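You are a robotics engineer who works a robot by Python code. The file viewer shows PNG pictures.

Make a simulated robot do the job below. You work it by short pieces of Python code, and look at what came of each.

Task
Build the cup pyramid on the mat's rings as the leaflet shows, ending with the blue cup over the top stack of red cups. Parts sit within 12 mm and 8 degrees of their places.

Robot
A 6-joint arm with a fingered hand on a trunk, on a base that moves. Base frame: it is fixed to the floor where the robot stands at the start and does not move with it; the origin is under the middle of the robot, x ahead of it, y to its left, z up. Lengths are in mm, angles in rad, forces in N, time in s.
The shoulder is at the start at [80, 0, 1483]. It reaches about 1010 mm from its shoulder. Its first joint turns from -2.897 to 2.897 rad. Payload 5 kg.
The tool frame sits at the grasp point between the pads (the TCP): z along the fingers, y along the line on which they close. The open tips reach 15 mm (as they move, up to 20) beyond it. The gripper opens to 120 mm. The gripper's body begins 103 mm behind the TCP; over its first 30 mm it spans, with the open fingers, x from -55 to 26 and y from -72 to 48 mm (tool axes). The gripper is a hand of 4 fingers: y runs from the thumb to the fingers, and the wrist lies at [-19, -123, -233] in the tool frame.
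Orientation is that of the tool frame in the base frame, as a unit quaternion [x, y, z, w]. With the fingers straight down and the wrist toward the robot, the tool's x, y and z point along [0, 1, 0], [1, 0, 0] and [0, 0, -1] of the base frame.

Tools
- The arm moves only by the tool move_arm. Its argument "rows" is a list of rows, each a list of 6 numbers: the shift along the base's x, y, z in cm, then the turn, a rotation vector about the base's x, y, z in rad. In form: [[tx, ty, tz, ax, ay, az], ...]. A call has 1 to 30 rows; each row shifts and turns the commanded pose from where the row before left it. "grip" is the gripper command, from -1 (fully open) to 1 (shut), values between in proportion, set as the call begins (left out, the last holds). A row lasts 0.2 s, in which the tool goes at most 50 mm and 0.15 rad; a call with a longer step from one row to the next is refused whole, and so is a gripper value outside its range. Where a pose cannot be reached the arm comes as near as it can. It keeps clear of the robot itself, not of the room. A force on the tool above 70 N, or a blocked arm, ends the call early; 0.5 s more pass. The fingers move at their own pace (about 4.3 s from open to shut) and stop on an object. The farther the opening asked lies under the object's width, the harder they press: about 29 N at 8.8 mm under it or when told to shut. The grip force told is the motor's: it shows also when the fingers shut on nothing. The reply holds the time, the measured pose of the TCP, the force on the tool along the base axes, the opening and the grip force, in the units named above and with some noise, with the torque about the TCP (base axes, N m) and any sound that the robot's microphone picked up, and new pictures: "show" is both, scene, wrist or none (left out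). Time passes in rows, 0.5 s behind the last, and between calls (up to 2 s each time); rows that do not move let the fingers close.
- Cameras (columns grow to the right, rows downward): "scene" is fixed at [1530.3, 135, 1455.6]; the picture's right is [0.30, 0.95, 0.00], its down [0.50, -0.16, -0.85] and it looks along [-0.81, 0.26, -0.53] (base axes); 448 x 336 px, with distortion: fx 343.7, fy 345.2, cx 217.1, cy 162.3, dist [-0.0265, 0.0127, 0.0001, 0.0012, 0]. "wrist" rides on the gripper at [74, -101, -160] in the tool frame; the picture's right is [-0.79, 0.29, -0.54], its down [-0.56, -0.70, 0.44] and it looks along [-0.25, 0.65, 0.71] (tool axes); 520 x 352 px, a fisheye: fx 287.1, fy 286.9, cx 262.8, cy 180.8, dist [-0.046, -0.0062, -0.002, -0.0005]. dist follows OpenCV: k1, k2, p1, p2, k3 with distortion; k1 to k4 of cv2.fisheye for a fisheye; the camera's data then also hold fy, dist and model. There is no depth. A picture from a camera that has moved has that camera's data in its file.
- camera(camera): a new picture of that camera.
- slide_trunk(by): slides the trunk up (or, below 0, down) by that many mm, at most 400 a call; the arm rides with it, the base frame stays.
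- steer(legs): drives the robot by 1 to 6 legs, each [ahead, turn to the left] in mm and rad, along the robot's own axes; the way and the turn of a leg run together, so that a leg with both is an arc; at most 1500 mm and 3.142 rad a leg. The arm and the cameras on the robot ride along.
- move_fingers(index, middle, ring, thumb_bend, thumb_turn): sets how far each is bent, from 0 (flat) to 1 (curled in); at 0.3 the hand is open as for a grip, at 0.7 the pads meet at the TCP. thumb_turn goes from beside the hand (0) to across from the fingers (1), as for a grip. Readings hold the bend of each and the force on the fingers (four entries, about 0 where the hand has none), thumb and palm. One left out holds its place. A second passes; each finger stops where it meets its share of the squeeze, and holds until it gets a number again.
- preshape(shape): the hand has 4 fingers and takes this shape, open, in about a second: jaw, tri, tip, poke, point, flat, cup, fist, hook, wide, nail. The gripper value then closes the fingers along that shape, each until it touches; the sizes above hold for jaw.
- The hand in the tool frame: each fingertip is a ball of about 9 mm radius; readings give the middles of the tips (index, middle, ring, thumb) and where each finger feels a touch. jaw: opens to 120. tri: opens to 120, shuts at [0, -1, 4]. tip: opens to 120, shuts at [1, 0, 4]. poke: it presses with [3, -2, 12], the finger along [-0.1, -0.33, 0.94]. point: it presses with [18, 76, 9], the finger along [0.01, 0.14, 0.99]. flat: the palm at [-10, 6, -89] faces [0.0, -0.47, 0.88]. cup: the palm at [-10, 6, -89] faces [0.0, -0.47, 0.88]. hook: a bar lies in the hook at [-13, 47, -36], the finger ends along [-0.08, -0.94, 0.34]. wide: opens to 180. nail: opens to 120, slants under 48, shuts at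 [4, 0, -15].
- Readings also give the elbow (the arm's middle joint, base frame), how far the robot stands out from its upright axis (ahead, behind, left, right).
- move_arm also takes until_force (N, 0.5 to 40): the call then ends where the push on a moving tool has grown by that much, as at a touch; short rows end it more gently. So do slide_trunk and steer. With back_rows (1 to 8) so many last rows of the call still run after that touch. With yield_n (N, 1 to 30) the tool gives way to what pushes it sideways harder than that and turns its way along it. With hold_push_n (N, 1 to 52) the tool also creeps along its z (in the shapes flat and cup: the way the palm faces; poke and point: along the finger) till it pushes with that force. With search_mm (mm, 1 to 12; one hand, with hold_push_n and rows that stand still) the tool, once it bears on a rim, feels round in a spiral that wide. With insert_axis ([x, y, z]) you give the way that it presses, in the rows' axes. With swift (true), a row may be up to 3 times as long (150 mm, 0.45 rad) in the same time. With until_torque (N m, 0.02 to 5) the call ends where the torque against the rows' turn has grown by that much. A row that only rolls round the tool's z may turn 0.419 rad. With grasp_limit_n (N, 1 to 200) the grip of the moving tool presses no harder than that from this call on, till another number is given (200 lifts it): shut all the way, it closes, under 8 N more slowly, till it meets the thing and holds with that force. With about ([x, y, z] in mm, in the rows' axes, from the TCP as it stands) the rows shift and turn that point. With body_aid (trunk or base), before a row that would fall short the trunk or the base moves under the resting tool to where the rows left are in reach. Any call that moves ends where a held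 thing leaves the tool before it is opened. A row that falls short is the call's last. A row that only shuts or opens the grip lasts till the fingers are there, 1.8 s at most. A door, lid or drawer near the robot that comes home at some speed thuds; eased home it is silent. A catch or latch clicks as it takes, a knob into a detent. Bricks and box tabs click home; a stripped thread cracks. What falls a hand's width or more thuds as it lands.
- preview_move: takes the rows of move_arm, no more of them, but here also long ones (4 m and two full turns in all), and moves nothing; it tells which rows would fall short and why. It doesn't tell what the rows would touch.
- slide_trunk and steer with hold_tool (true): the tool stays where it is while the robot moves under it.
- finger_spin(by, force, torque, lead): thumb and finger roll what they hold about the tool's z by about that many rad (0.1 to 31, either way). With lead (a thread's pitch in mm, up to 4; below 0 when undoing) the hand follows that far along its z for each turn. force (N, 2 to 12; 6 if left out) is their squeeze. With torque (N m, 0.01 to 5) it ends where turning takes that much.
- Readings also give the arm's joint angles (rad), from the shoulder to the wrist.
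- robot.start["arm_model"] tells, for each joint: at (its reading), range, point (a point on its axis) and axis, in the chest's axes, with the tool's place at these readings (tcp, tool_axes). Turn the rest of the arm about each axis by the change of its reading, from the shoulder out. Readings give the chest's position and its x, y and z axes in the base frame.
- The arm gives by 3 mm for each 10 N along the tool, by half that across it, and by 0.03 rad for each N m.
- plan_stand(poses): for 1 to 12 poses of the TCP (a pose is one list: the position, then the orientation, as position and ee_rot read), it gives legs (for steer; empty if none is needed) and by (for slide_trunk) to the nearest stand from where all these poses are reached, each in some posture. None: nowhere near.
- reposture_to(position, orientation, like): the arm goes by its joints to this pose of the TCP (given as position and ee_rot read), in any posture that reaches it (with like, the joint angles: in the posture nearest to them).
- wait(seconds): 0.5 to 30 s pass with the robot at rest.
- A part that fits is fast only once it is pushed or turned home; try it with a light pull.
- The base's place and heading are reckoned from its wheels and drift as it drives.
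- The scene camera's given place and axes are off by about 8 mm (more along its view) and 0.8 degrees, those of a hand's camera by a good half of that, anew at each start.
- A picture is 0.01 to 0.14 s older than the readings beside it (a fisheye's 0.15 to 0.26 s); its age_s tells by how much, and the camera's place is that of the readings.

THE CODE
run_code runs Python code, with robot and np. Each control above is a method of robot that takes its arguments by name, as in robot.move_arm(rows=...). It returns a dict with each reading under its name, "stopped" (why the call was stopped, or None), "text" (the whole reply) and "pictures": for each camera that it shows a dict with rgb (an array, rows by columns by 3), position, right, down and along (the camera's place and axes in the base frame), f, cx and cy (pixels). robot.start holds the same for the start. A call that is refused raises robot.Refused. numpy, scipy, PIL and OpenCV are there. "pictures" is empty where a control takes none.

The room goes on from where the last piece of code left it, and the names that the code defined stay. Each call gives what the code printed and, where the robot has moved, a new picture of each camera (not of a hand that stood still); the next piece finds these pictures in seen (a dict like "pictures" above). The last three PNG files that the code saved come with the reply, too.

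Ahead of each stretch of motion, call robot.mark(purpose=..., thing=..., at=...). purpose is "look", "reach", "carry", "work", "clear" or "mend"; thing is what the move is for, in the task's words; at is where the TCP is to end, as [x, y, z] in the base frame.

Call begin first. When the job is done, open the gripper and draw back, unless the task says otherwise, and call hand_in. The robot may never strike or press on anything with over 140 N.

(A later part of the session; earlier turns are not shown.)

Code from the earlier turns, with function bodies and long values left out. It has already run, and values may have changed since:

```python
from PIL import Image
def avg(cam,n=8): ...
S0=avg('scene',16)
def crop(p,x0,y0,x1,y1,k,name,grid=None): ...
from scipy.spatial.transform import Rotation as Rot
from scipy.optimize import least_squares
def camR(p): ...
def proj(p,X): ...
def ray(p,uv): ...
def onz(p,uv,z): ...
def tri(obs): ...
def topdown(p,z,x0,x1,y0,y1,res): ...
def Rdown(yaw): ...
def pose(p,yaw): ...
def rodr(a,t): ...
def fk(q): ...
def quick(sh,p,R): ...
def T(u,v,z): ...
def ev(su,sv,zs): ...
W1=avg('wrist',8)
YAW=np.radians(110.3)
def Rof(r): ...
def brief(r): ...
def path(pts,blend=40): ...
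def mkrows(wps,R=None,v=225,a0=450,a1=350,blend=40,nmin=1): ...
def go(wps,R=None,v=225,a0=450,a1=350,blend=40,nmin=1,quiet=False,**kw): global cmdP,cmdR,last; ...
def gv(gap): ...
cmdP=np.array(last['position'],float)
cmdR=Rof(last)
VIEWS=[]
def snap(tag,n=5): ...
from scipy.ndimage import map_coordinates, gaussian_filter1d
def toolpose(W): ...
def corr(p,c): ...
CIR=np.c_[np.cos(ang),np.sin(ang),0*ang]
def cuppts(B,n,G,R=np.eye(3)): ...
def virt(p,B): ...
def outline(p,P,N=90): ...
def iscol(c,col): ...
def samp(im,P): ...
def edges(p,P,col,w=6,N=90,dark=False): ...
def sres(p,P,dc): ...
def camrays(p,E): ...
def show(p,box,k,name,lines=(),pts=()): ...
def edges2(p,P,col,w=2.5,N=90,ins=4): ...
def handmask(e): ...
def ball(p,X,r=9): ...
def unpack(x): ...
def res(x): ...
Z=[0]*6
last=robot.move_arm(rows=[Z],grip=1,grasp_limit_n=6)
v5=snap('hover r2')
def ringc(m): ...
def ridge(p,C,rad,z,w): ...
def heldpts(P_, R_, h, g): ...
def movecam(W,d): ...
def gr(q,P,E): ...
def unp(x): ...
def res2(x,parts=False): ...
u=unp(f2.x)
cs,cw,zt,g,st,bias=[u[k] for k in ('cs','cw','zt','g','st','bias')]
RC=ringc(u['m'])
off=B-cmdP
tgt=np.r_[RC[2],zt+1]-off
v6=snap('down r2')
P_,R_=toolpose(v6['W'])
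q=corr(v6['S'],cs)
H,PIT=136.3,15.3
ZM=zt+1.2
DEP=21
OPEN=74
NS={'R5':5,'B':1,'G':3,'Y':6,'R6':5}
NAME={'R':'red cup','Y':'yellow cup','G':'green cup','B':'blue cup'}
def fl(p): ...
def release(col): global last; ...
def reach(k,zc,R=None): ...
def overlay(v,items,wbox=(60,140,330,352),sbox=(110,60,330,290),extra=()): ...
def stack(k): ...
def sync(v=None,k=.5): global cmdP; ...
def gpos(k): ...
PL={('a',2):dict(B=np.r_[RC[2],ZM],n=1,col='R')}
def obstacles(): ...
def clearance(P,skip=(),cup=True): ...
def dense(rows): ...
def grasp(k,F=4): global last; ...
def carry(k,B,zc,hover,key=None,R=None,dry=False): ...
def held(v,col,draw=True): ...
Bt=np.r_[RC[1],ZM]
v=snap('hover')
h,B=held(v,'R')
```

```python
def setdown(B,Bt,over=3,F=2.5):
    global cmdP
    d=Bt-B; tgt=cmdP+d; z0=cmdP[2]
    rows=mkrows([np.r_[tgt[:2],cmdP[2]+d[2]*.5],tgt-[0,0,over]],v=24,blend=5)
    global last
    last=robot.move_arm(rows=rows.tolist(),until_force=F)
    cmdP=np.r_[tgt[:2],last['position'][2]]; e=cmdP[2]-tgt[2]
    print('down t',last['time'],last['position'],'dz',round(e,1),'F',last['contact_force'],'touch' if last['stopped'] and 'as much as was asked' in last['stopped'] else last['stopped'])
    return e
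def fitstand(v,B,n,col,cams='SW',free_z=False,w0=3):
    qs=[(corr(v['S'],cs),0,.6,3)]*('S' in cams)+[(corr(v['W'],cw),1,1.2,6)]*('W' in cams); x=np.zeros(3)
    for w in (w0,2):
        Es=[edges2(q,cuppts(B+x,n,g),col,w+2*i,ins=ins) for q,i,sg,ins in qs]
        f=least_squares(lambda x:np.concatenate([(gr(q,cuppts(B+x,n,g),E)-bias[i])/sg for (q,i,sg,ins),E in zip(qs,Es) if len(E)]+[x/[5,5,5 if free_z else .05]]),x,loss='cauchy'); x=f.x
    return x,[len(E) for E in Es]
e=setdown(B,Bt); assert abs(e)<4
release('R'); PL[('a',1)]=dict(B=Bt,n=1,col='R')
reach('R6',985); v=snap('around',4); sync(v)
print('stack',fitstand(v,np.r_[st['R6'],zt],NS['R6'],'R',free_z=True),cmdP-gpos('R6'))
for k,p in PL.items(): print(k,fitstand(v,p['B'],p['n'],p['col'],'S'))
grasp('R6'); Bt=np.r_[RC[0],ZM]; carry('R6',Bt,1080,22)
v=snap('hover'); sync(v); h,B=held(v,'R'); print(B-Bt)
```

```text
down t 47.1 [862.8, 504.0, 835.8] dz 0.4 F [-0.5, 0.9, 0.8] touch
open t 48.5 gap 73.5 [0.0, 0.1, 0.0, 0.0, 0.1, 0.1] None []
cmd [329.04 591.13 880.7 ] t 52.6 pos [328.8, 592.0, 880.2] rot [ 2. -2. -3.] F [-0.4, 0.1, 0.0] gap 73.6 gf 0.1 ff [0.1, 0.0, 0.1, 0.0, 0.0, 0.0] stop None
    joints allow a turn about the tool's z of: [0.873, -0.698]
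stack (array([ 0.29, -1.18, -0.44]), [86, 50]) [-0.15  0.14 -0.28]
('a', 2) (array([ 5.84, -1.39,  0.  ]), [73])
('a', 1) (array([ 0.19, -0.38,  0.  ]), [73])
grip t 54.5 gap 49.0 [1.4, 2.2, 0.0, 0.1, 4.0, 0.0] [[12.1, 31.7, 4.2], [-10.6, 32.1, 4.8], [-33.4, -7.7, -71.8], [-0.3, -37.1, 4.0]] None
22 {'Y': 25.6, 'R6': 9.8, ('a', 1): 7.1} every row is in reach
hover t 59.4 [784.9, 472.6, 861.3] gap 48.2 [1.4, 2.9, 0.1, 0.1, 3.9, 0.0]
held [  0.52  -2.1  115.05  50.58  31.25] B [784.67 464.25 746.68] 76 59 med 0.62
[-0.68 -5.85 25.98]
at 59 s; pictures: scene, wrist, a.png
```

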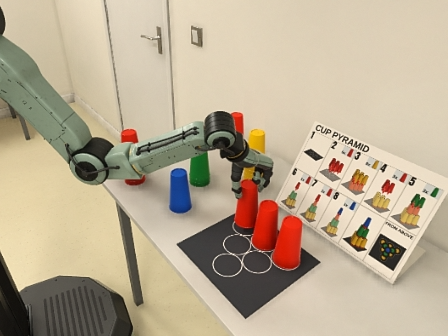

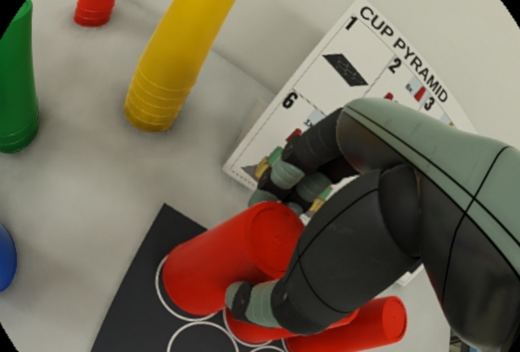

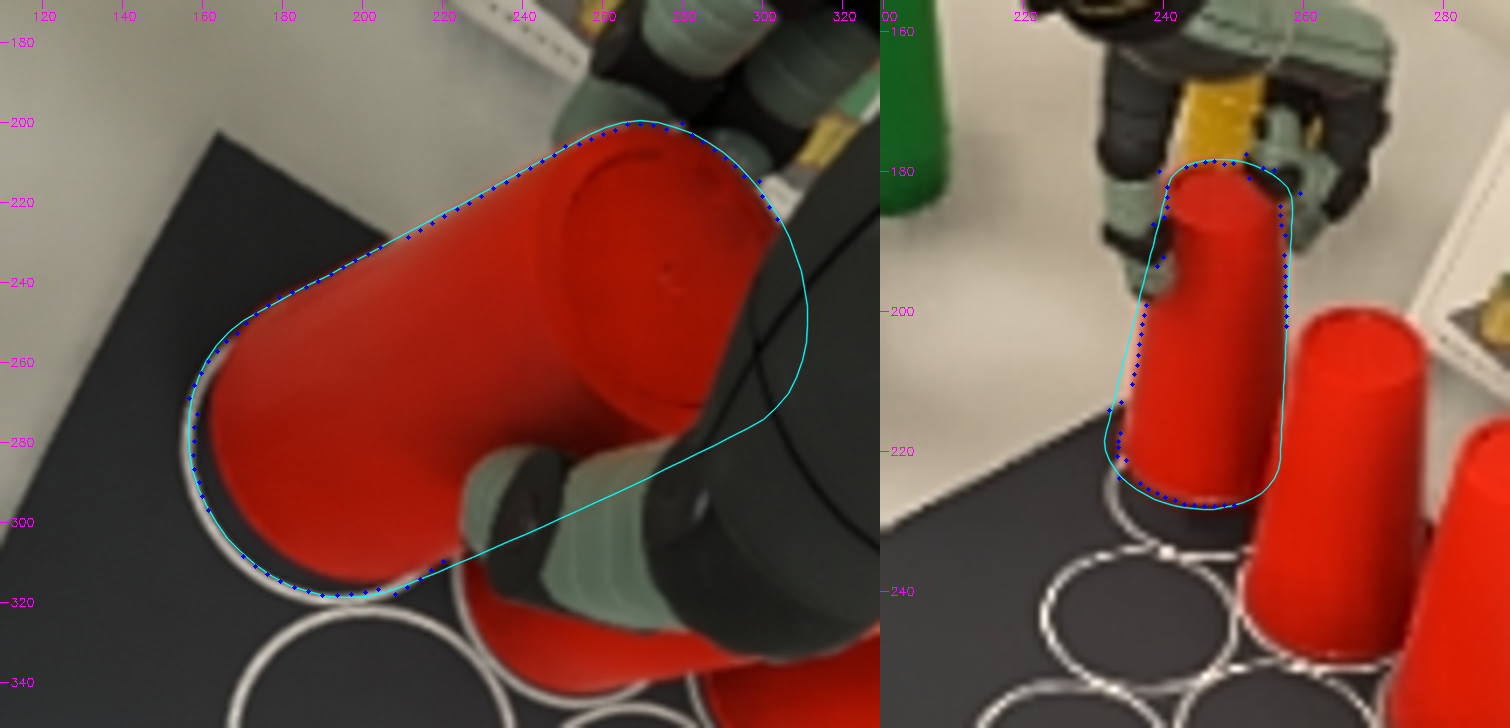

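```python
CHW={'R':[1,-1,0],'Y':[0,1,-1],'G':[-.7,1,-.3],'B':[-.7,-.3,1]}
def edges2(p,P,col,w=2.5,N=90,ins=4):
    uv,nr=outline(p,P,N); t=np.arange(-w-1,w+1.01,.25); C=samp(p['rgb'],uv[:,None]+nr[:,None]*t[None,:,None]); out=[]; h,wd=p['rgb'].shape[:2]
    D=gaussian_filter1d(C,2.5,axis=1,order=1,mode='nearest'); Gd=np.linalg.norm(D*np.sqrt([.3,.59,.11]),axis=2); Gc=np.maximum(-(D@CHW[col]),0)
    Sc=np.sqrt(Gd)*Gc
    for i in range(N):
        k=np.argmax(Sc[i,3:-3])+3
        if k in(3,len(t)-4) or Gc[i,k]<1.8: continue
        a,b,c=Sc[i,k-1:k+2]; e=uv[i]+nr[i]*(t[k]+.25*.5*(a-c)/(a-2*b+c))
        if not(3<e[0]<wd-4 and 3<e[1]<h-4): continue
        ci,co=samp(p['rgb'],np.array([e-nr[i]*ins,e+nr[i]*2.5]))
        if not iscol(ci,col) or iscol(co,col): continue
        if p['model']=='fisheye' and handmask(e): continue
        out.append(e)
    return np.array(out).reshape(-1,2)
# edge bias of this finder on the known stacks
for k in ('R5','B','G','Y'):
    q=corr(S0,cs); E=edges2(q,stack(k),k[0],2,ins=3); e=gr(q,stack(k),E); print(k,np.median(e).round(2),e.std().round(2),fitstand({'S':S0,'W':W1},np.r_[st[k],zt],NS[k],k[0],'S'))
for k,p in PL.items(): print(k,fitstand(VIEWS[-2],p['B'],p['n'],p['col'],'S'))
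held(v5,'R'); held([x for x in VIEWS if x['tag']=='hover'][0],'R')
h,B=held(v,'R'); print(B-Bt)
```

```text
R5 -0.36 0.22 (array([-0.03,  0.23, -0.  ]), [90])
B -0.49 0.13 (array([-0.09, -0.13, -0.  ]), [90])
G -0.46 0.12 (array([-0.47,  0.36, -0.  ]), [90])
Y -0.45 0.16 (array([ 0.07, -0.4 , -0.  ]), [88])
('a', 2) (array([1.63, 1.06, 0.  ]), [77])
('a', 1) (array([-0.22, -0.25,  0.  ]), [76])
held [ -2.54  -0.39 123.97  27.54   2.38] B [946.78 526.93 750.81] 77 82 med 0.29
held [  0.49  -2.36 115.27  -2.74  12.59] B [859.86 499.66 755.11] 78 75 med 0.24
held [  0.78  -2.07 115.32  -2.58   0.19] B [785.63 470.91 746.23] 79 61 med 0.31
[ 0.28  0.81 25.52]
at 59 s; pictures: a.png
```

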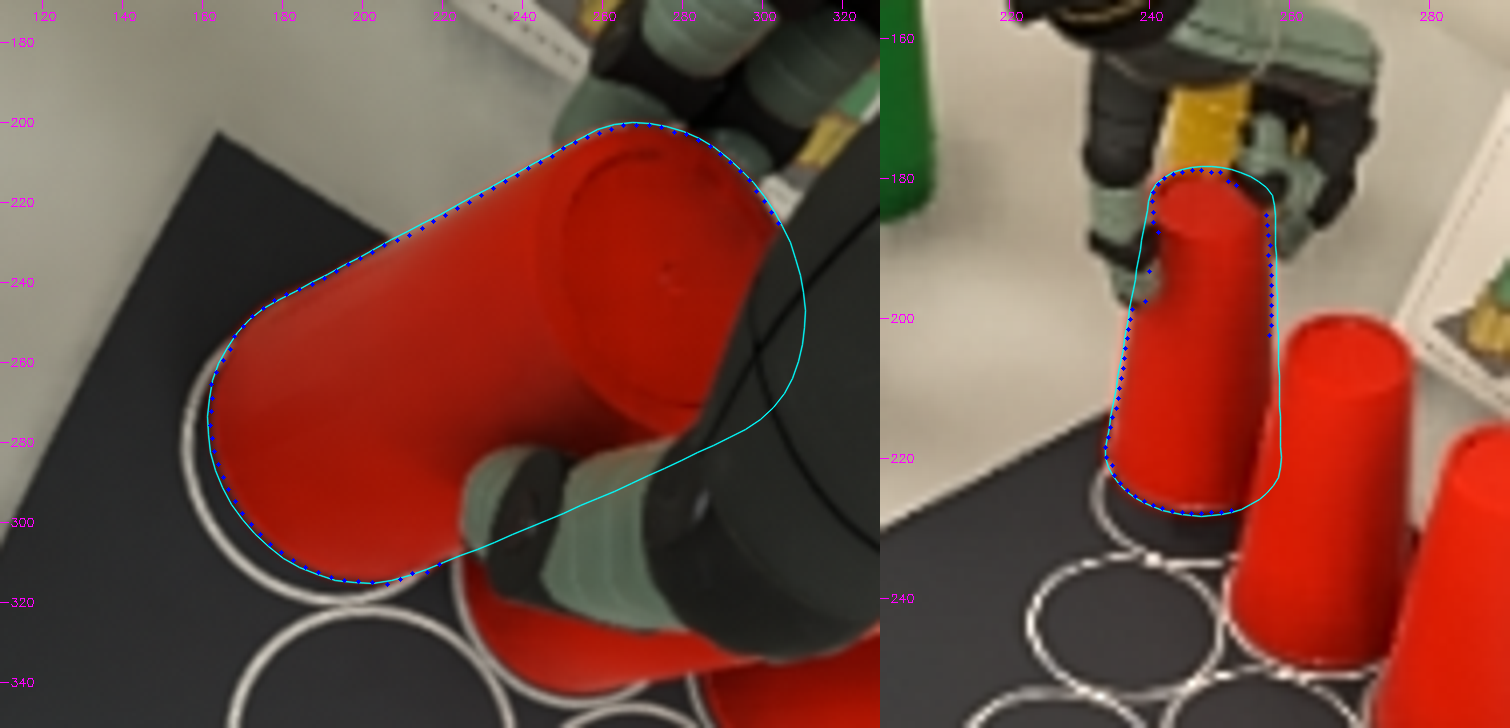

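```python
bias=np.array([-.45,-.7])
def put(key,col,tol=4,**kw):
    e=setdown(B,Bt,**kw); assert abs(e)<tol
    release(col)
    if key in PL: PL[key]['n']+=1; PL[key]['col']=col
    else: PL[key]=dict(B=Bt.copy(),n=1,col=col)
def topB(p): return p['B']+[0,0,PIT*(p['n']-1)]
def checkall(v,cams='S',lev=None):
    for k,p in PL.items():
        if lev is None or k[0] in lev:
            x,n=fitstand(v,topB(p),1,p['col'],cams); print(k,p['col'],x[:2].round(1),n,end=' | ')
    print()
def fetch(k,zr,lev=None):
    global v
    reach(k,zr); v=snap('around',4); sync(v)
    x,n=fitstand(v,np.r_[st[k],zt],NS[k],k[0],free_z=True); print('stack',k,NS[k],x,n,cmdP-gpos(k)); assert np.abs(x).max()<5
    st[k]=st[k]+.5*x[:2]
    checkall(v,lev=lev)
def bring(k,T_,zc,hover=18,key=None):
    global v,h,B,Bt
    Bt=np.array(T_,float); grasp(k); carry(k,Bt,zc,hover,key)
    v=snap('hover',4); sync(v); h,B=held(v,k[0]); print('off',B-Bt,'elbow',last['elbow'],last['joint angles'])
put(('a',0),'R'); fetch('R6',985); bring('R6',np.r_[RC[4],ZM],1080)
```

```text
down t 61.5 [784.0, 471.8, 837.4] dz 1.4 F [0.0, 1.3, -1.0] touch
open t 63.0 gap 73.6 [0.0, 0.0, 0.0, 0.1, 0.0, 0.0] None []
cmd [329.04 591.13 865.4 ] t 67.1 pos [327.3, 590.7, 865.5] rot [ 2. -2. -3.] F [0.1, 0.0, 0.2] gap 74.4 gf 0.2 ff [0.1, 0.0, 0.0, 0.0, 0.0, 0.1] stop None
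    joints allow a turn about the tool's z of: [0.873, -0.698]
stack R6 3 [-2.85  0.91 -0.44] [90, 61] [-1.1  -0.01  0.12]
('a', 2) R [1.6 1.1] [77] | ('a', 1) R [-0.  -0.1] [57] | ('a', 0) R [-0.9 -0.7] [69] | 
grip t 69.0 gap 48.3 [1.2, 2.6, 0.0, 0.0, 4.0, 0.1] [[12.2, 30.7, 5.2], [-11.7, 32.5, 4.6], [-33.3, -8.0, -69.6], [1.0, -37.5, 4.2]] None
25 {'Y': 25.7, 'R6': 10.2, ('a', 2): 4.8, ('a', 1): 4.8} every row is in reach
hover t 74.4 [926.9, 450.5, 857.0] gap 48.6 [1.2, 2.8, 0.1, 0.0, 3.7, 0.1]
held [ -0.34  -2.58 116.2    9.71 -26.5 ] B [931.34 448.15 741.13] 73 53 med 0.46
off [ 4.81 -1.84 20.43] elbow [790.7, 75.8, 1016.2] [0.827, 0.634, 0.0, 1.267, 0.524, -1.517, -0.909]
at 74 s; pictures: scene, wrist, a.png
```

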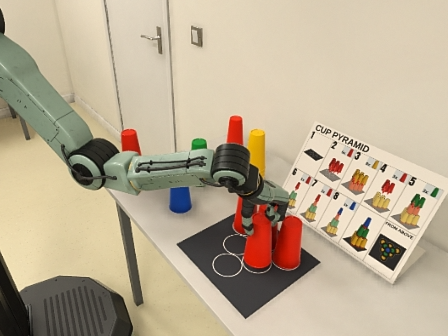

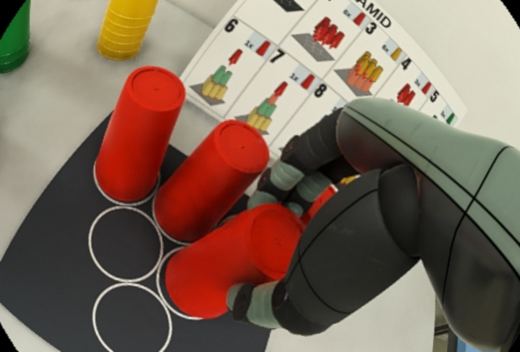

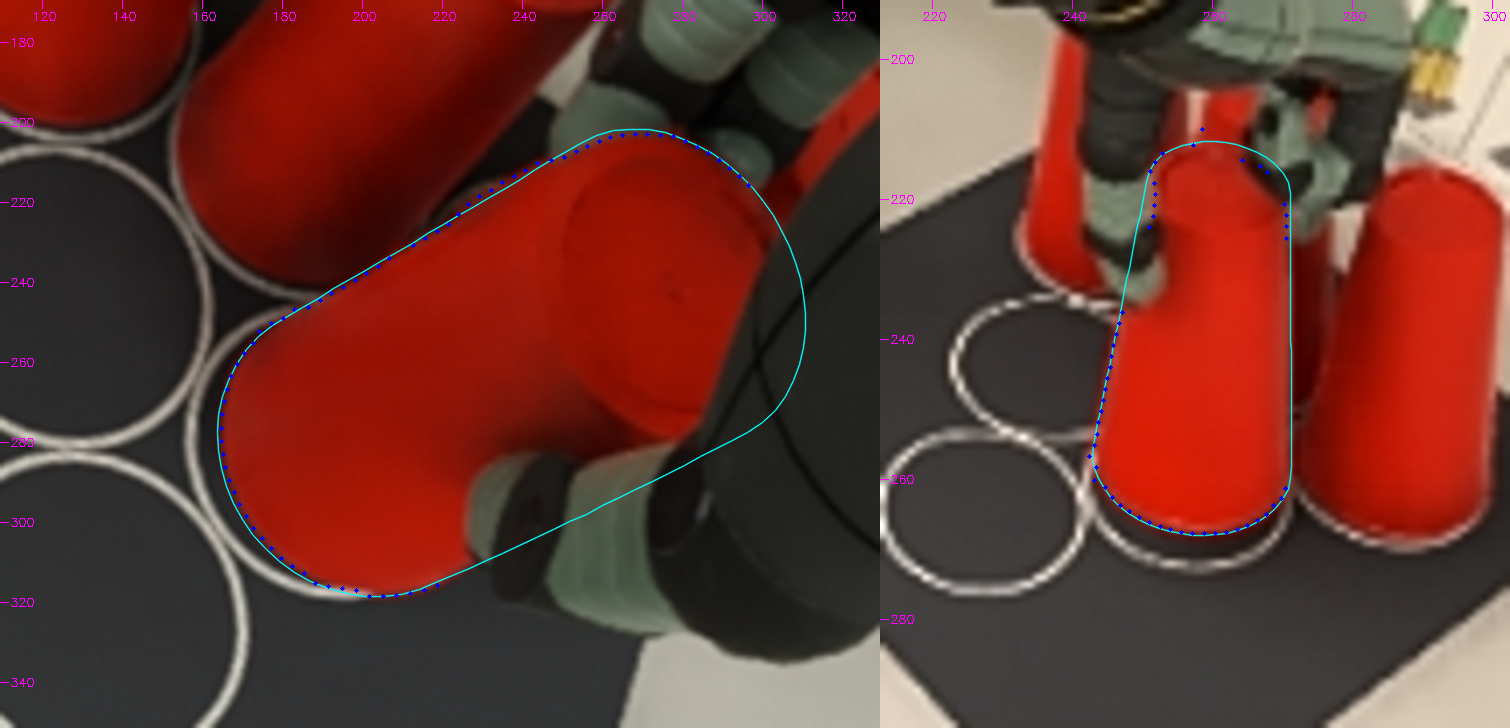

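```python
def relocate(k,v):
    x,n=fitstand(v,np.r_[st[k],zt],NS[k],k[0],'S'); print('pre',k,x,n)
    if n[0]>55 and np.abs(x).max()<8: st[k]=st[k]+.7*x[:2]
st['R6']=st['R6']+[-1.2,.4]
relocate('R6',v)
put(('a',4),'R'); fetch('R6',985); bring('R6',np.r_[RC[3],ZM],1080)
```

```text
pre R6 [ 1.27 -3.17 -0.  ] [59]
down t 76.3 [922.6, 455.0, 838.0] dz 1.0 F [-0.1, 0.0, -0.3] touch
open t 77.7 gap 75.9 [0.2, 0.2, 0.0, 0.1, 0.1, 0.0] None []
cmd [327.3  589.76 850.1 ] t 82.4 pos [326.7, 590.1, 850.0] rot [ 2.  0. -3.] F [0.4, -0.3, 0.0] gap 76.4 gf 0.2 ff [0.0, 0.1, 0.1, 0.0, 0.1, 0.0] stop None
    joints allow a turn about the tool's z of: [0.873, -0.524]
stack R6 2 [ 1.   -1.45 -1.48] [90, 59] [-0.14  0.03 -0.13]
('a', 2) R [1.6 1.3] [73] | ('a', 1) R [-0.5  0.3] [35] | ('a', 0) R [-1.1 -0.6] [66] | ('a', 4) R [-0.6 -0.4] [43] | 
grip t 84.3 gap 48.3 [1.3, 2.2, 0.1, 0.0, 3.8, 0.0] [[12.0, 30.0, 4.9], [-10.7, 29.8, 4.8], [-33.2, -8.4, -71.2], [-0.1, -38.6, 3.0]] None
24 {'Y': 25.7, 'R6': 9.0, ('a', 1): 4.8, ('a', 0): 4.8, ('a', 4): 6.7} every row is in reach
hover t 89.5 [848.4, 419.8, 857.6] gap 46.3 [1.4, 3.4, 0.0, 0.0, 4.8, 0.0]
held [ -1.27  -3.57 119.69  24.94  10.51] B [851.3  414.85 737.16] 68 54 med 0.35
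off [ 1.16 -4.44 16.46] elbow [743.6, 39.8, 977.6] [0.745, 0.463, 0.0, 1.566, 0.494, -1.587, -0.782]
at 90 s; pictures: scene, wrist, a.png
```

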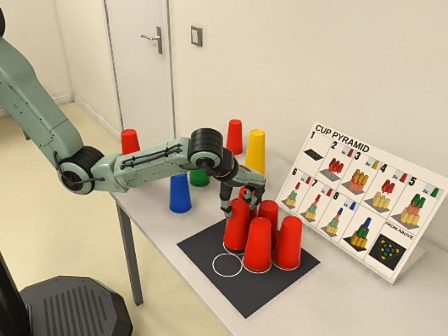

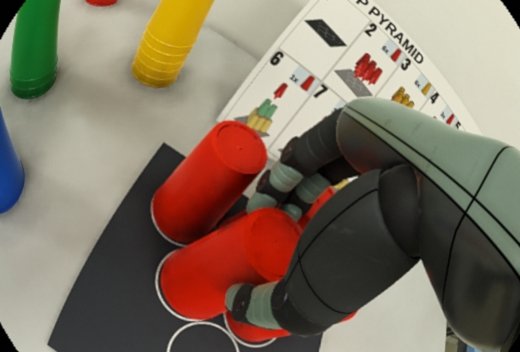

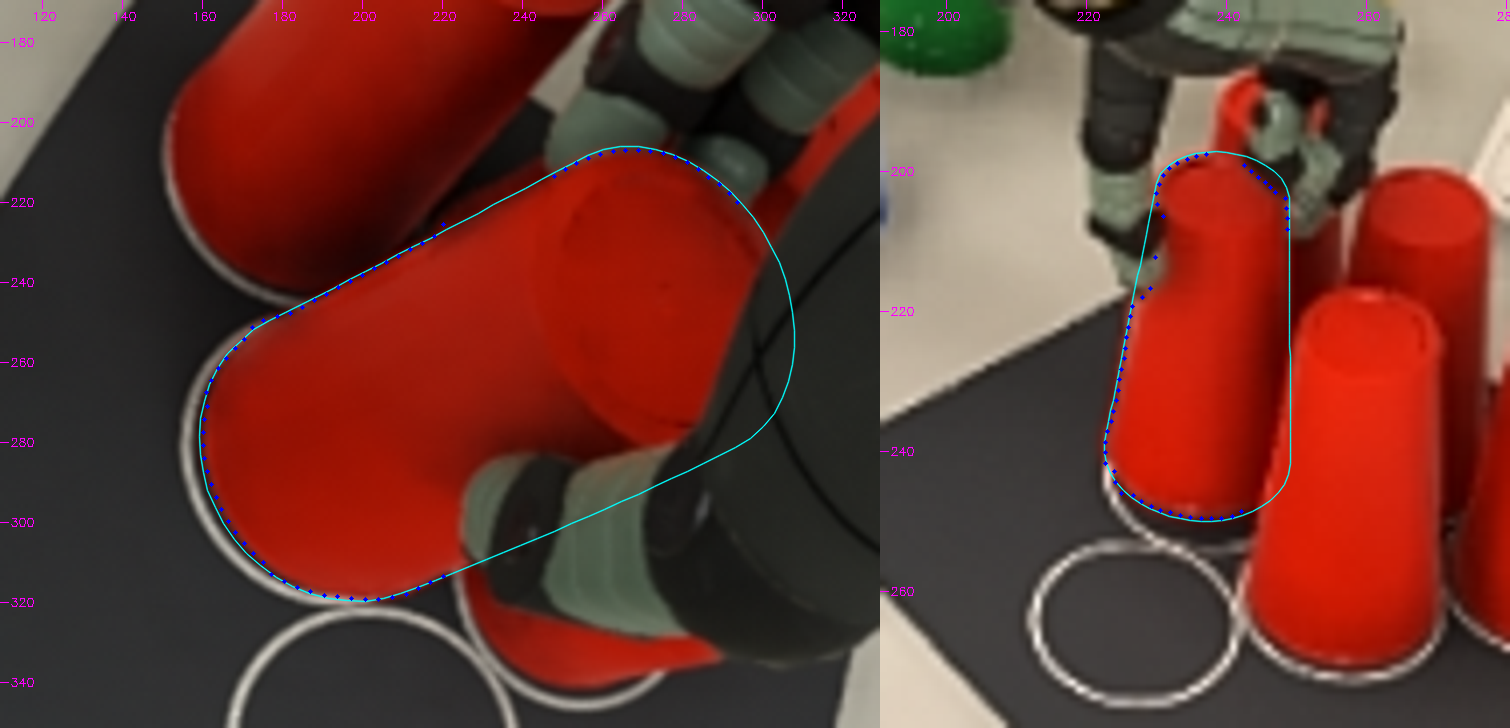

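```python
OPEN=66
def gpos(k): return np.r_[st[k]+[-.9,2.0],zt+H+PIT*(NS[k]-1)-DEP-1]
def setdown(B,Bt,over=3,F=2.5,frac=.5):
    global cmdP,cmdR,last
    P_,R_=toolpose(v['W']); ax=R_@Rot.from_rotvec([h[3]/1000,h[4]/1000,0]).as_matrix()[:,2]
    rv=np.cross(ax,[0,0,-1.])*.8
    if np.linalg.norm(rv)<.008: rv*=0
    dR=Rot.from_rotvec(rv).as_matrix(); B2=P_+dR@(B-P_)
    d=Bt-B2; tgt=cmdP+d
    rows=mkrows([np.r_[tgt[:2],cmdP[2]+d[2]*frac],tgt-[0,0,over]],v=24,blend=5)
    pr=np.minimum(np.cumsum(rows[:,2])*10/(d[2]*frac),1); rows[:,3:]=np.outer(np.diff(np.r_[0,pr]),rv)
    last=robot.move_arm(rows=rows.tolist(),until_force=F)
    cmdP=np.r_[tgt[:2],last['position'][2]]; cmdR=dR@cmdR; e=cmdP[2]-tgt[2]
    print('down t',last['time'],last['position'],'rv',rv*1000,'dz',round(e,1),'F',last['contact_force'],'touch' if last['stopped'] and 'as much as was asked' in last['stopped'] else last['stopped'])
    return e
def fetch(k,zr,lev=None):
    global v
    reach(k,zr,Rdown(YAW)); v=snap('around',4); sync(v)
    x,n=fitstand(v,np.r_[st[k],zt],NS[k],k[0],free_z=True); print('stack',k,NS[k],x,n,cmdP-gpos(k)); assert np.abs(x).max()<5
    st[k]=st[k]+.7*x[:2]
    checkall(v,lev=lev)
relocate('R6',v)
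put(('a',3),'R'); fetch('R6',985); bring('R6',np.r_[RC[5],ZM],1075)
```

```text
pre R6 [ 1.62 -2.5  -0.  ] [82]
down t 91.3 [850.4, 424.7, 840.4] rv [22.08 -1.48  0.  ] dz -0.7 F [0.0, -1.2, 1.4] touch
open t 92.8 gap 66.2 [0.0, 0.1, 0.0, 0.0, 0.0, 0.0] None []
cmd [328.64 588.49 833.8 ] t 97.3 pos [330.4, 588.8, 832.9] rot [ 2.  0. -5.] F [0.4, 0.2, 0.1] gap 66.3 gf 0.0 ff [0.0, 0.0, 0.1, 0.1, 0.1, 0.1] stop None
    joints allow a turn about the tool's z of: [0.698, -0.524]
stack R6 1 [-0.13 -0.21 -1.3 ] [90, 59] [ 0.5   0.62 -0.28]
('a', 2) R [1.6 1.3] [73] | ('a', 1) R [-0.7  0.4] [36] | ('a', 0) R [-1.8 -0.5] [39] | ('a', 4) R [-0.2  0.1] [31] | ('a', 3) R [ 0.8 -0.1] [47] | 
grip t 98.8 gap 48.7 [2.4, 1.8, 0.0, 0.1, 4.1, 0.1] [[12.3, 33.1, 5.3], [-11.5, 32.6, 4.6], [-32.6, -8.1, -70.1], [-0.4, -37.3, 3.4]] None
26 {'Y': 23.1, ('a', 4): 4.8, ('a', 3): 4.8} would fall short: row 16, 17 (row 16: joint 5 at its end (1 is at the shoulder); short by 24.0 mm and 0.0 rad; another posture of the arm reaches the last pose; with body_aid the robot looks for a place from which the rows are in reach)
Traceback (most recent call last):
  File "code28", line 23, in <module>
    put(('a',3),'R'); fetch('R6',985); bring('R6',np.r_[RC[5],ZM],1075)
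                                       ~~~~~^^^^^^^^^^^^^^^^^^^^^^^^^^^
  File "code26", line 21, in bring
    Bt=np.array(T_,float); grasp(k); carry(k,Bt,zc,hover,key)
                                     ~~~~~^^^^^^^^^^^^^^^^^^^
  File "code23", line 35, in carry
    assert pv.startswith('every row') and all(x>4 for x in c.values())
           ^^^^^^^^^^^^^^^^^^^^^^^^^^^^^^^^^^^^^^^^^^^^^^^^^^^^^^^^^^^
AssertionError
at 99 s; pictures: scene, wrist
```

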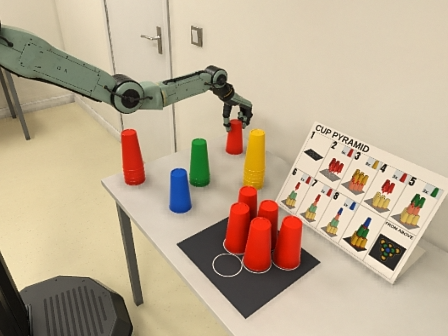

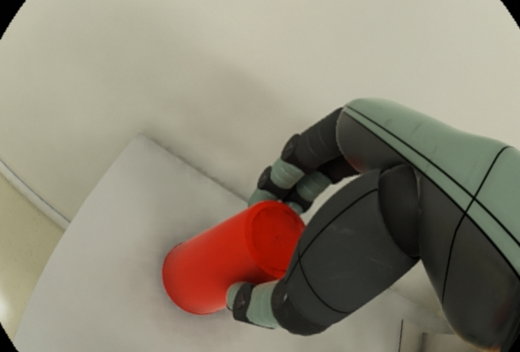

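```python
def carry(k,B,zc,hover,key=None,R=None,dry=False,via=(),z2=None,zv=None):
    robot.mark(purpose="carry",thing=NAME[k[0]],at=fl(B+[0,0,116]))
    Rr=cmdR if R is None else R
    e=B+[0,0,118+hover]+Rr@[0,3,0]; z1=cmdP[2]+(118 if NS[k]>0 else 25); zc=max(zc,z1+50); z2=z2 or zc
    wp=[np.r_[cmdP[:2],zc]]+[np.array(a,float) for a in via]+[np.r_[e[:2],z2],e]; zv=zv or max(e[2],B[2]+119+135)
    bl=[(zc-z1,60 if NS[k]>0 else 120)]+[80]*len(via)+[(min(200,1.5*(z2-zv)),z2-zv)]
    kw=dict(blend=bl,v=230,a0=250,a1=250)
    rows=mkrows(wp,R,**kw); c=clearance(dense(rows),skip=(k,key)); pv=robot.preview_move(rows=rows.tolist())['text'].split('\n')[0]; print(len(rows),c,pv)
    if dry: return
    assert pv.startswith('every row') and all(x>3.5 for x in c.values())
    r=go(wp,R,quiet=True,**kw); print('hover t',r['time'],r['position'],'gap',r['finger_gap'],r['finger forces']); assert not r['stopped']
def mkrows(wps,R=None,v=225,a0=450,a1=350,blend=40,nmin=1,alat=600):
    P,S=path([cmdP]+list(wps),blend); L=S[-1]
    ss=np.linspace(0,L,800); sm=(ss[1:]+ss[:-1])/2; ds=ss[1]
    vv=np.minimum(v,np.minimum(np.sqrt(2*a0*sm),np.sqrt(2*a1*(L-sm))))
    if v>50:
        at=lambda s_:np.stack([np.interp(s_,S,P[:,i]) for i in range(3)],1); sc=np.clip(sm,10,L-10)
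        kap=np.linalg.norm(at(sc+10)-2*at(sc)+at(sc-10),axis=1)/100; vv=np.minimum(vv,np.sqrt(alat/(kap+1e-9)))
        for i in range(1,len(vv)): vv[i]=min(vv[i],np.sqrt(vv[i-1]**2+2*450*ds))
        for i in range(len(vv)-2,-1,-1): vv[i]=min(vv[i],np.sqrt(vv[i+1]**2+2*450*ds))
    tt=np.r_[0,np.cumsum(ds/vv)]
    rv=Rot.from_matrix((cmdR if R is None else R)@cmdR.T).as_rotvec()
    n=max(nmin,int(np.ceil(tt[-1]/.2)))
    if 30<n<=32: n=30
    while True:
        sk=np.interp(np.linspace(0,tt[-1],n+1),tt,ss); pr=np.clip((sk/L-ROTW[0])/(ROTW[1]-ROTW[0]),0,1)
        if np.diff(pr).max()*np.linalg.norm(rv)<0.145: break
        n+=1
    Q=np.stack([np.interp(sk,S,P[:,i]) for i in range(3)],1)
    return np.c_[np.diff(Q,axis=0)/10,np.outer(np.diff(pr),rv)]
ROTW=(.12,.85)
Bt=np.r_[RC[5],ZM]
carry('R6',Bt,1025,18,via=[(546,484,1025)],z2=1020)
v=snap('hover',4); sync(v); h,B=held(v,'R'); print('off',B-Bt,'elbow',last['elbow'],last['joint angles'])
```

```text
25 {'G': 42.8, 'Y': 26.7, ('a', 0): 42.6, ('a', 4): 4.0, ('a', 3): 4.1} every row is in reach
hover t 104.1 [914.4, 371.4, 857.7] gap 47.0 [0.9, 2.1, 0.0, 0.0, 3.2, 0.1]
held [ -1.77  -2.11 123.41  13.16  -1.67] B [917.79 367.8  734.08] 74 63 med 0.26
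off [ 2.87 -0.67 13.38] elbow [766.9, 17.0, 974.6] [0.897, 0.457, 0.0, 1.574, 0.553, -1.66, -0.895]
at 104 s; pictures: scene, wrist, a.png
```

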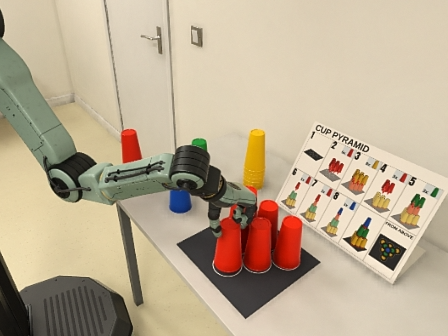

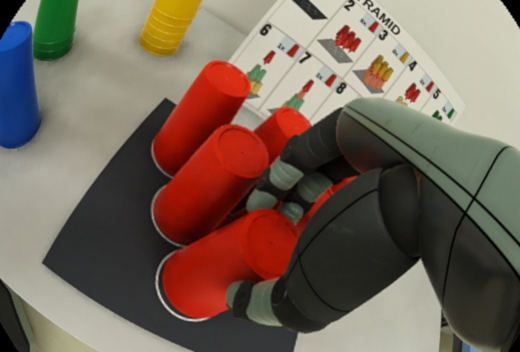

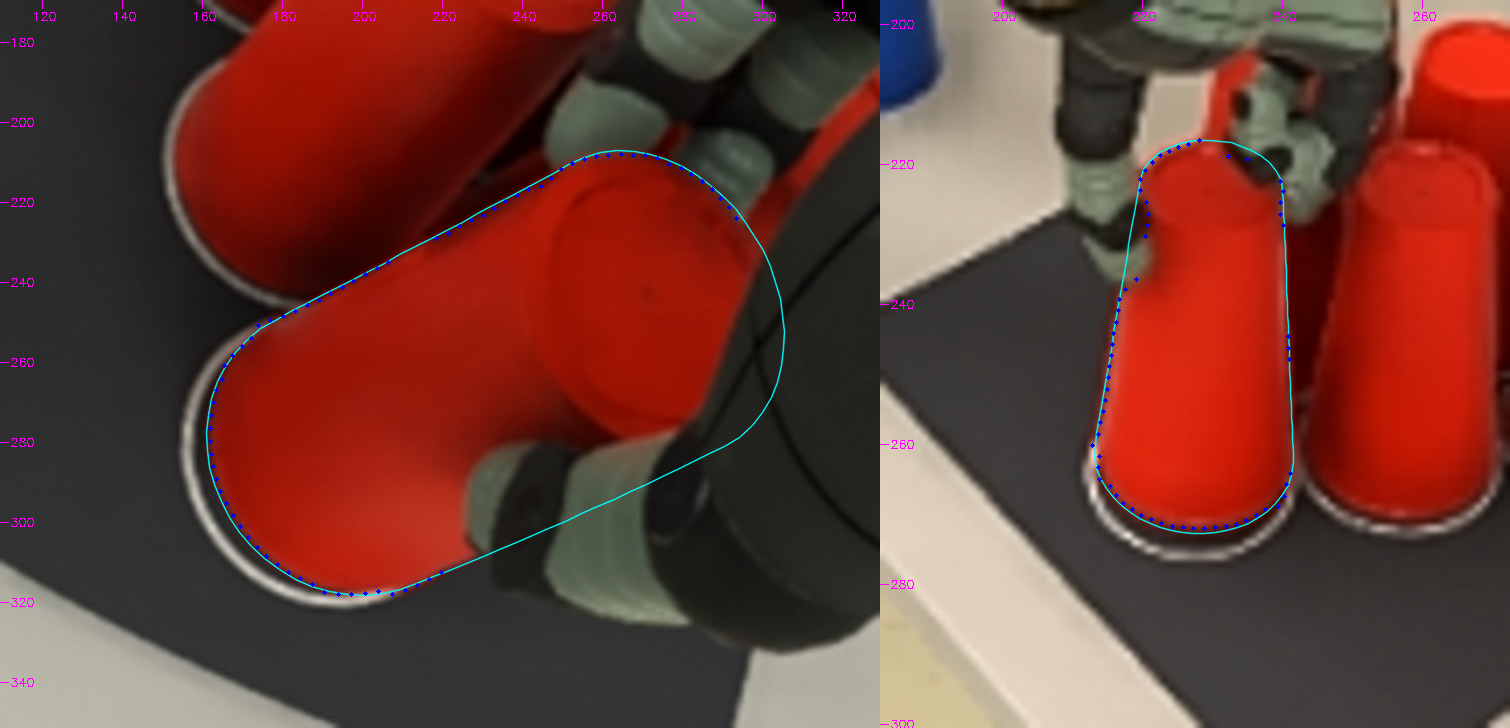

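```python
DEP=25
put(('a',5),'R'); fetch('Y',985)
overlay(v,[stack('Y')]+[cuppts(p['B'],p['n'],g) for p in PL.values()],sbox=(190,90,330,290))
for i in (5,3,4,0):
    for z in (1030,1045,1060,1075):
        pv=robot.preview_move(rows=[[0,0,8,0,0,0],list((np.r_[RC[i],z]-cmdP-[0,0,80])/10)+[0,0,0]])['text'].split('\n')[0]
        if not pv.startswith('every'): print(i,z,pv[:110]); break
```

```text
down t 105.6 [913.4, 370.2, 846.5] rv [13.49  4.31  0.  ] dz 2.7 F [-0.8, 0.6, 0.1] touch
open t 107.1 gap 65.9 [0.1, 0.0, 0.1, 0.0, 0.0, 0.0] None []
cmd [579.7  576.47 906.3 ] t 110.6 pos [579.2, 577.4, 904.5] rot [0. 0. 2.] F [0.0, 0.8, -0.6] gap 66.3 gf 0.0 ff [0.0, 0.0, 0.0, 0.1, 0.0, 0.1] stop None
    joints allow a turn about the tool's z of: [1.92, -1.047]
stack Y 6 [-0.04 -0.49 -3.87] [82, 60] [-0.34  0.05 -0.75]
('a', 2) R [1.6 1.3] [74] | ('a', 1) R [-0.7  0.4] [37] | ('a', 0) R [-1.8 -0.5] [40] | ('a', 4) R [-0.4  0.8] [30] | ('a', 3) R [0.7 0.4] [17] | ('a', 5) R [-1.3 -1. ] [61] | 
5 1045 would fall short: row 2 (row 2: joint 5 at its end (1 is at the shoulder); short by 13.0 mm and 0.0 rad; the l
at 111 s; pictures: scene, wrist, a.png, b.png
```

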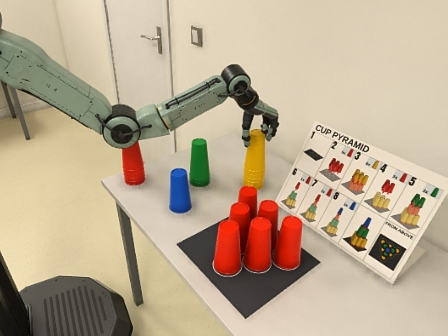

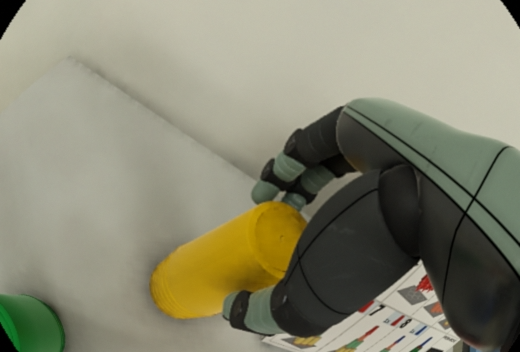

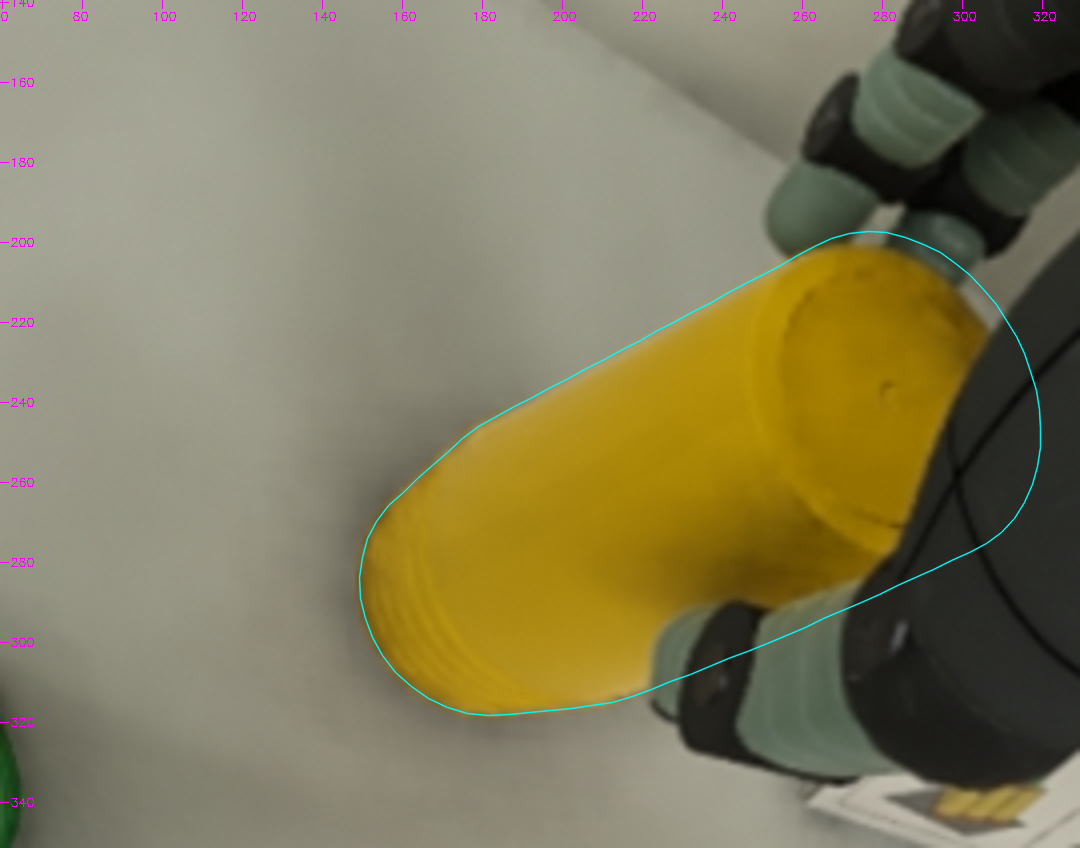

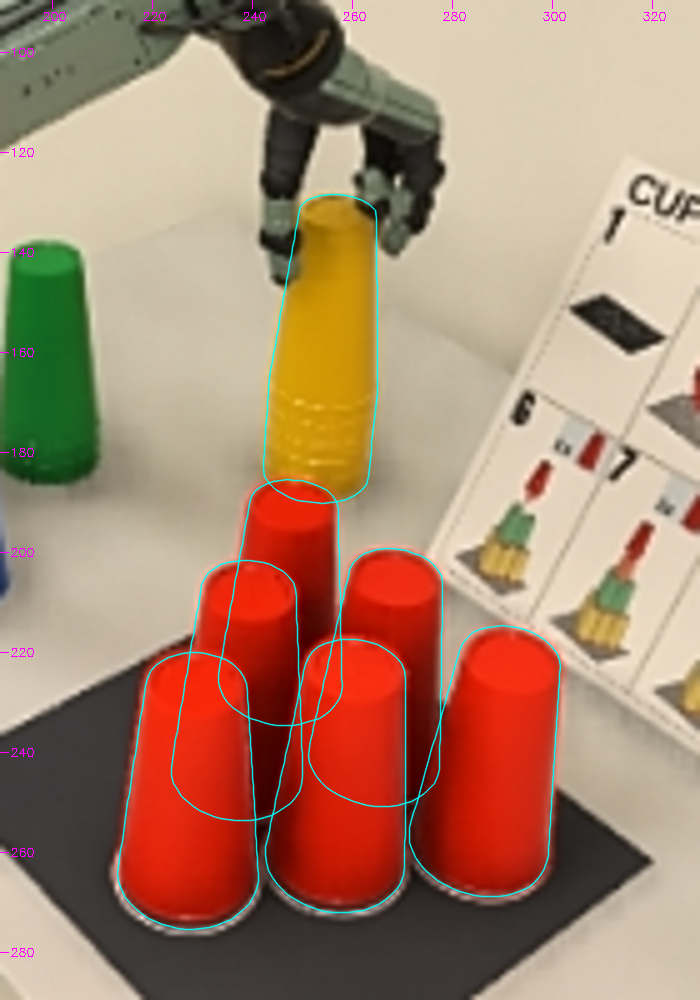

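```python
PIT=15.0; H=135.5; g=g.copy(); g[3]=15.0
for k,d in {2:(1.3,1.0),1:(-.3,0),0:(-1,-.5),4:(-.4,0),3:(.6,0),5:(-1,-.8)}.items(): PL[('a',k)]['B']=np.r_[RC[k]+d,ZM]
def nestB(key): p=PL[key]; return p['B']+[0,0,PIT*p['n']]
def bring(k,T_,zc,hover=14,key=None,**kw):
    global v,h,B,Bt
    Bt=np.array(T_,float)
    NS[k]-=1
    try: ok=carry(k,Bt,zc,hover,key,dry=True,**kw)
    finally: NS[k]+=1
    assert ok
    grasp(k); carry(k,Bt,zc,hover,key,**kw)
    v=snap('hover',4); sync(v); h,B=held(v,k[0]); print('off',B-Bt,'elbow',last['elbow'],last['joint angles'])
def carry(k,B,zc,hover,key=None,R=None,dry=False,via=(),z2=None,zv=None,b0=60):
    Rr=cmdR if R is None else R
    e=B+[0,0,116+hover]+Rr@[.5,3,0]; z1=cmdP[2]+(118 if NS[k]>0 else 25); zc=max(zc,z1+50); z2=z2 or zc
    wp=[np.r_[cmdP[:2],zc]]+[np.array(a,float) for a in via]+[np.r_[e[:2],z2],e]; zv=zv or max(e[2],B[2]+119+130)
    bl=[(zc-z1,b0 if NS[k]>0 else 120)]+[80]*len(via)+[(min(200,1.5*(z2-zv)),z2-zv)]
    kw=dict(blend=bl,v=230,a0=250,a1=250)
    rows=mkrows(wp,R,**kw)
    if dry:
        c=clearance(dense(rows),skip=(k,key)); pv=robot.preview_move(rows=rows.tolist())['text'].split('\n')[0]; print(len(rows),c,pv)
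        return pv.startswith('every row') and all(x>3.5 for x in c.values())
    robot.mark(purpose="carry",thing=NAME[k[0]],at=fl(B+[0,0,113]))
    r=go(wp,R,quiet=True,**kw); print('hover t',r['time'],r['position'],'gap',r['finger_gap'],r['finger forces']); assert not r['stopped']
bring('Y',nestB(('a',2)),1070,hover=65,key=('a',2),z2=1045)
```

```text
19 {'Y': -4.8, ('a', 2): 1.6, ('a', 1): 13.9, ('a', 4): 16.1} every row is in reach
Traceback (most recent call last):
  File "code31", line 25, in <module>
    bring('Y',nestB(('a',2)),1070,hover=65,key=('a',2),z2=1045)
    ~~~~~^^^^^^^^^^^^^^^^^^^^^^^^^^^^^^^^^^^^^^^^^^^^^^^^^^^^^^
  File "code31", line 10, in bring
    assert ok
           ^^
AssertionError
at 111 s; pictures: scene, wrist
```

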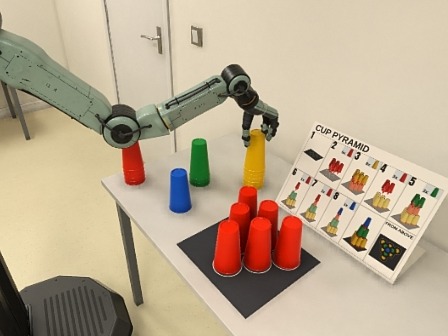

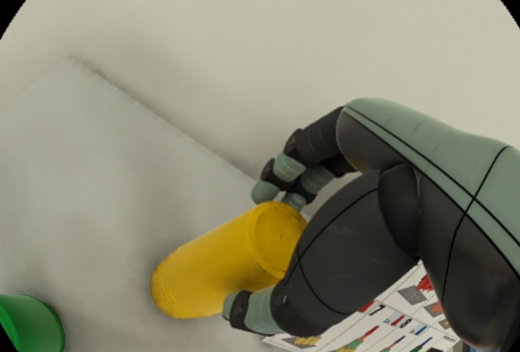

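```python
def clearance(P,skip=(),cup=True):
    out={}; P=P+cmdR@[-.5,-2.7,0]
    for k,(B,n) in obstacles().items():
        top=B[2]+H+PIT*(n-1); d=np.linalg.norm(P[:,:2]-B[:2],axis=1); zb=P[:,2]-((113 if k==skip[0] else 120) if cup else 16); rr=38.5 if cup else 62
        ro=np.clip(25.5+(top-zb)*.09,25.5,38.5); c=np.where(zb>top,np.hypot(np.maximum(d-ro-rr,0),zb-top),d-ro-rr)
        if k in skip:
            ci=np.where(zb>top,np.hypot(np.maximum(36-25.5-d,0),zb-top),np.where(d<3.5,99,36-ro-d)); c=np.where(d<40,ci,c)
        if c.min()<45: out[k]=round(float(c.min()),1)
    return out
bring('Y',nestB(('a',2)),1070,hover=65,key=('a',2),z2=1045)
```

```text
19 {'Y': 9.4, ('a', 2): 9.9, ('a', 1): 14.8, ('a', 4): 14.5} every row is in reach
grip t 112.1 gap 49.8 [2.1, 1.9, 0.0, 0.0, 3.9, 0.0] [[11.9, 33.5, 4.8], [-10.9, 32.8, 4.1], [-32.7, -8.3, -71.6], [0.1, -37.2, 3.5]] None
hover t 116.4 [938.4, 535.8, 915.6] gap 49.8 [2.0, 1.9, 0.0, 0.0, 3.9, 0.1]
held [  0.41  -1.27 109.33  21.34 -25.8 ] B [942.6  533.21 806.38] 60 66 med 0.35
off [ 3.16  0.72 70.68] elbow [814.6, 143.8, 1101.8] [0.771, 0.906, 0.0, 0.916, 0.511, -1.421, -0.902]
at 116 s; pictures: scene, wrist, a.png
```

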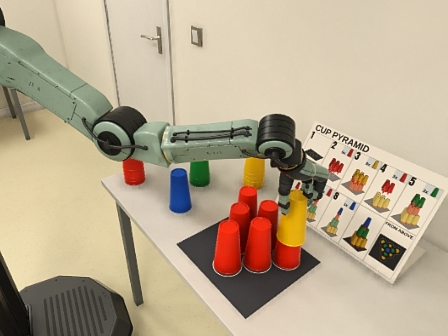

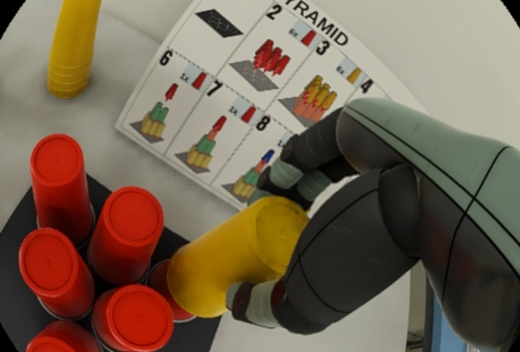

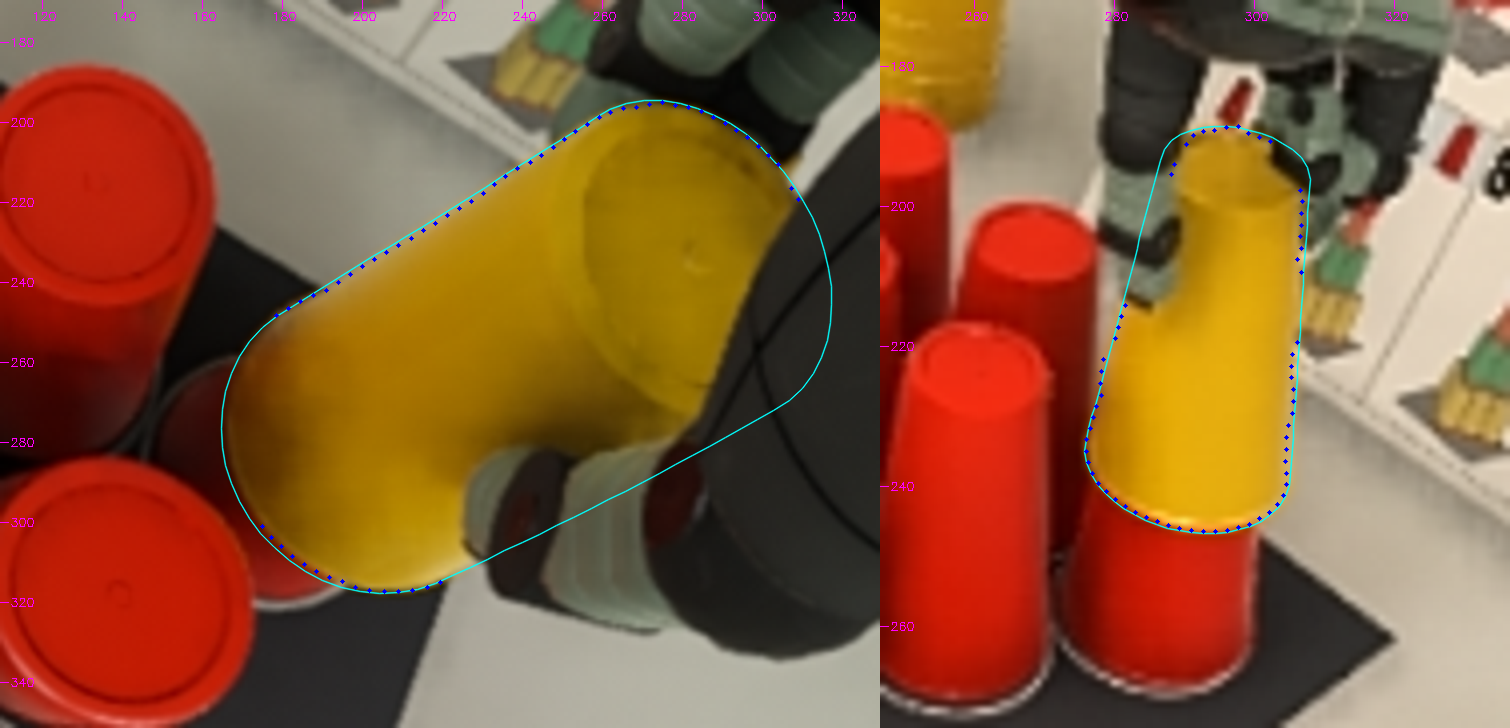

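```python
relocate('Y',v)
put(('a',2),'Y',tol=5,frac=.35,over=2); fetch('Y',965)
overlay(v,[stack('Y')]+[cuppts(topB(p),1,g) for p in PL.values()],sbox=(190,90,330,290))
```

```text
pre Y [-0.69  0.89  0.  ] [45]
down t 120.4 [938.4, 533.2, 845.8] rv [ 8.77 24.    0.  ] dz 0.2 F [0.3, -0.2, 0.4] touch
open t 121.7 gap 65.7 [0.1, 0.0, 0.0, 0.1, 0.0, 0.1] None []
cmd [579.67 576.13 889.  ] t 125.2 pos [579.5, 575.0, 889.3] rot [-0.  2.  4.] F [-0.3, -0.5, 0.3] gap 66.6 gf 0.0 ff [0.0, 0.0, 0.0, 0.0, 0.0, 0.0] stop None
    joints allow a turn about the tool's z of: [1.92, -0.873]
stack Y 5 [-0.63  0.75  1.88] [82, 60] [-0.03 -0.37  0.28]
('a', 2) Y [-1.4 -1. ] [81] | ('a', 1) R [-0.3  0.3] [35] | ('a', 0) R [-0.8  0.1] [39] | ('a', 4) R [0.1 0.7] [32] | ('a', 3) R [0.1 0.4] [17] | ('a', 5) R [-0.3 -0.2] [61] |
at 125 s; pictures: scene, wrist, a.png, b.png
```

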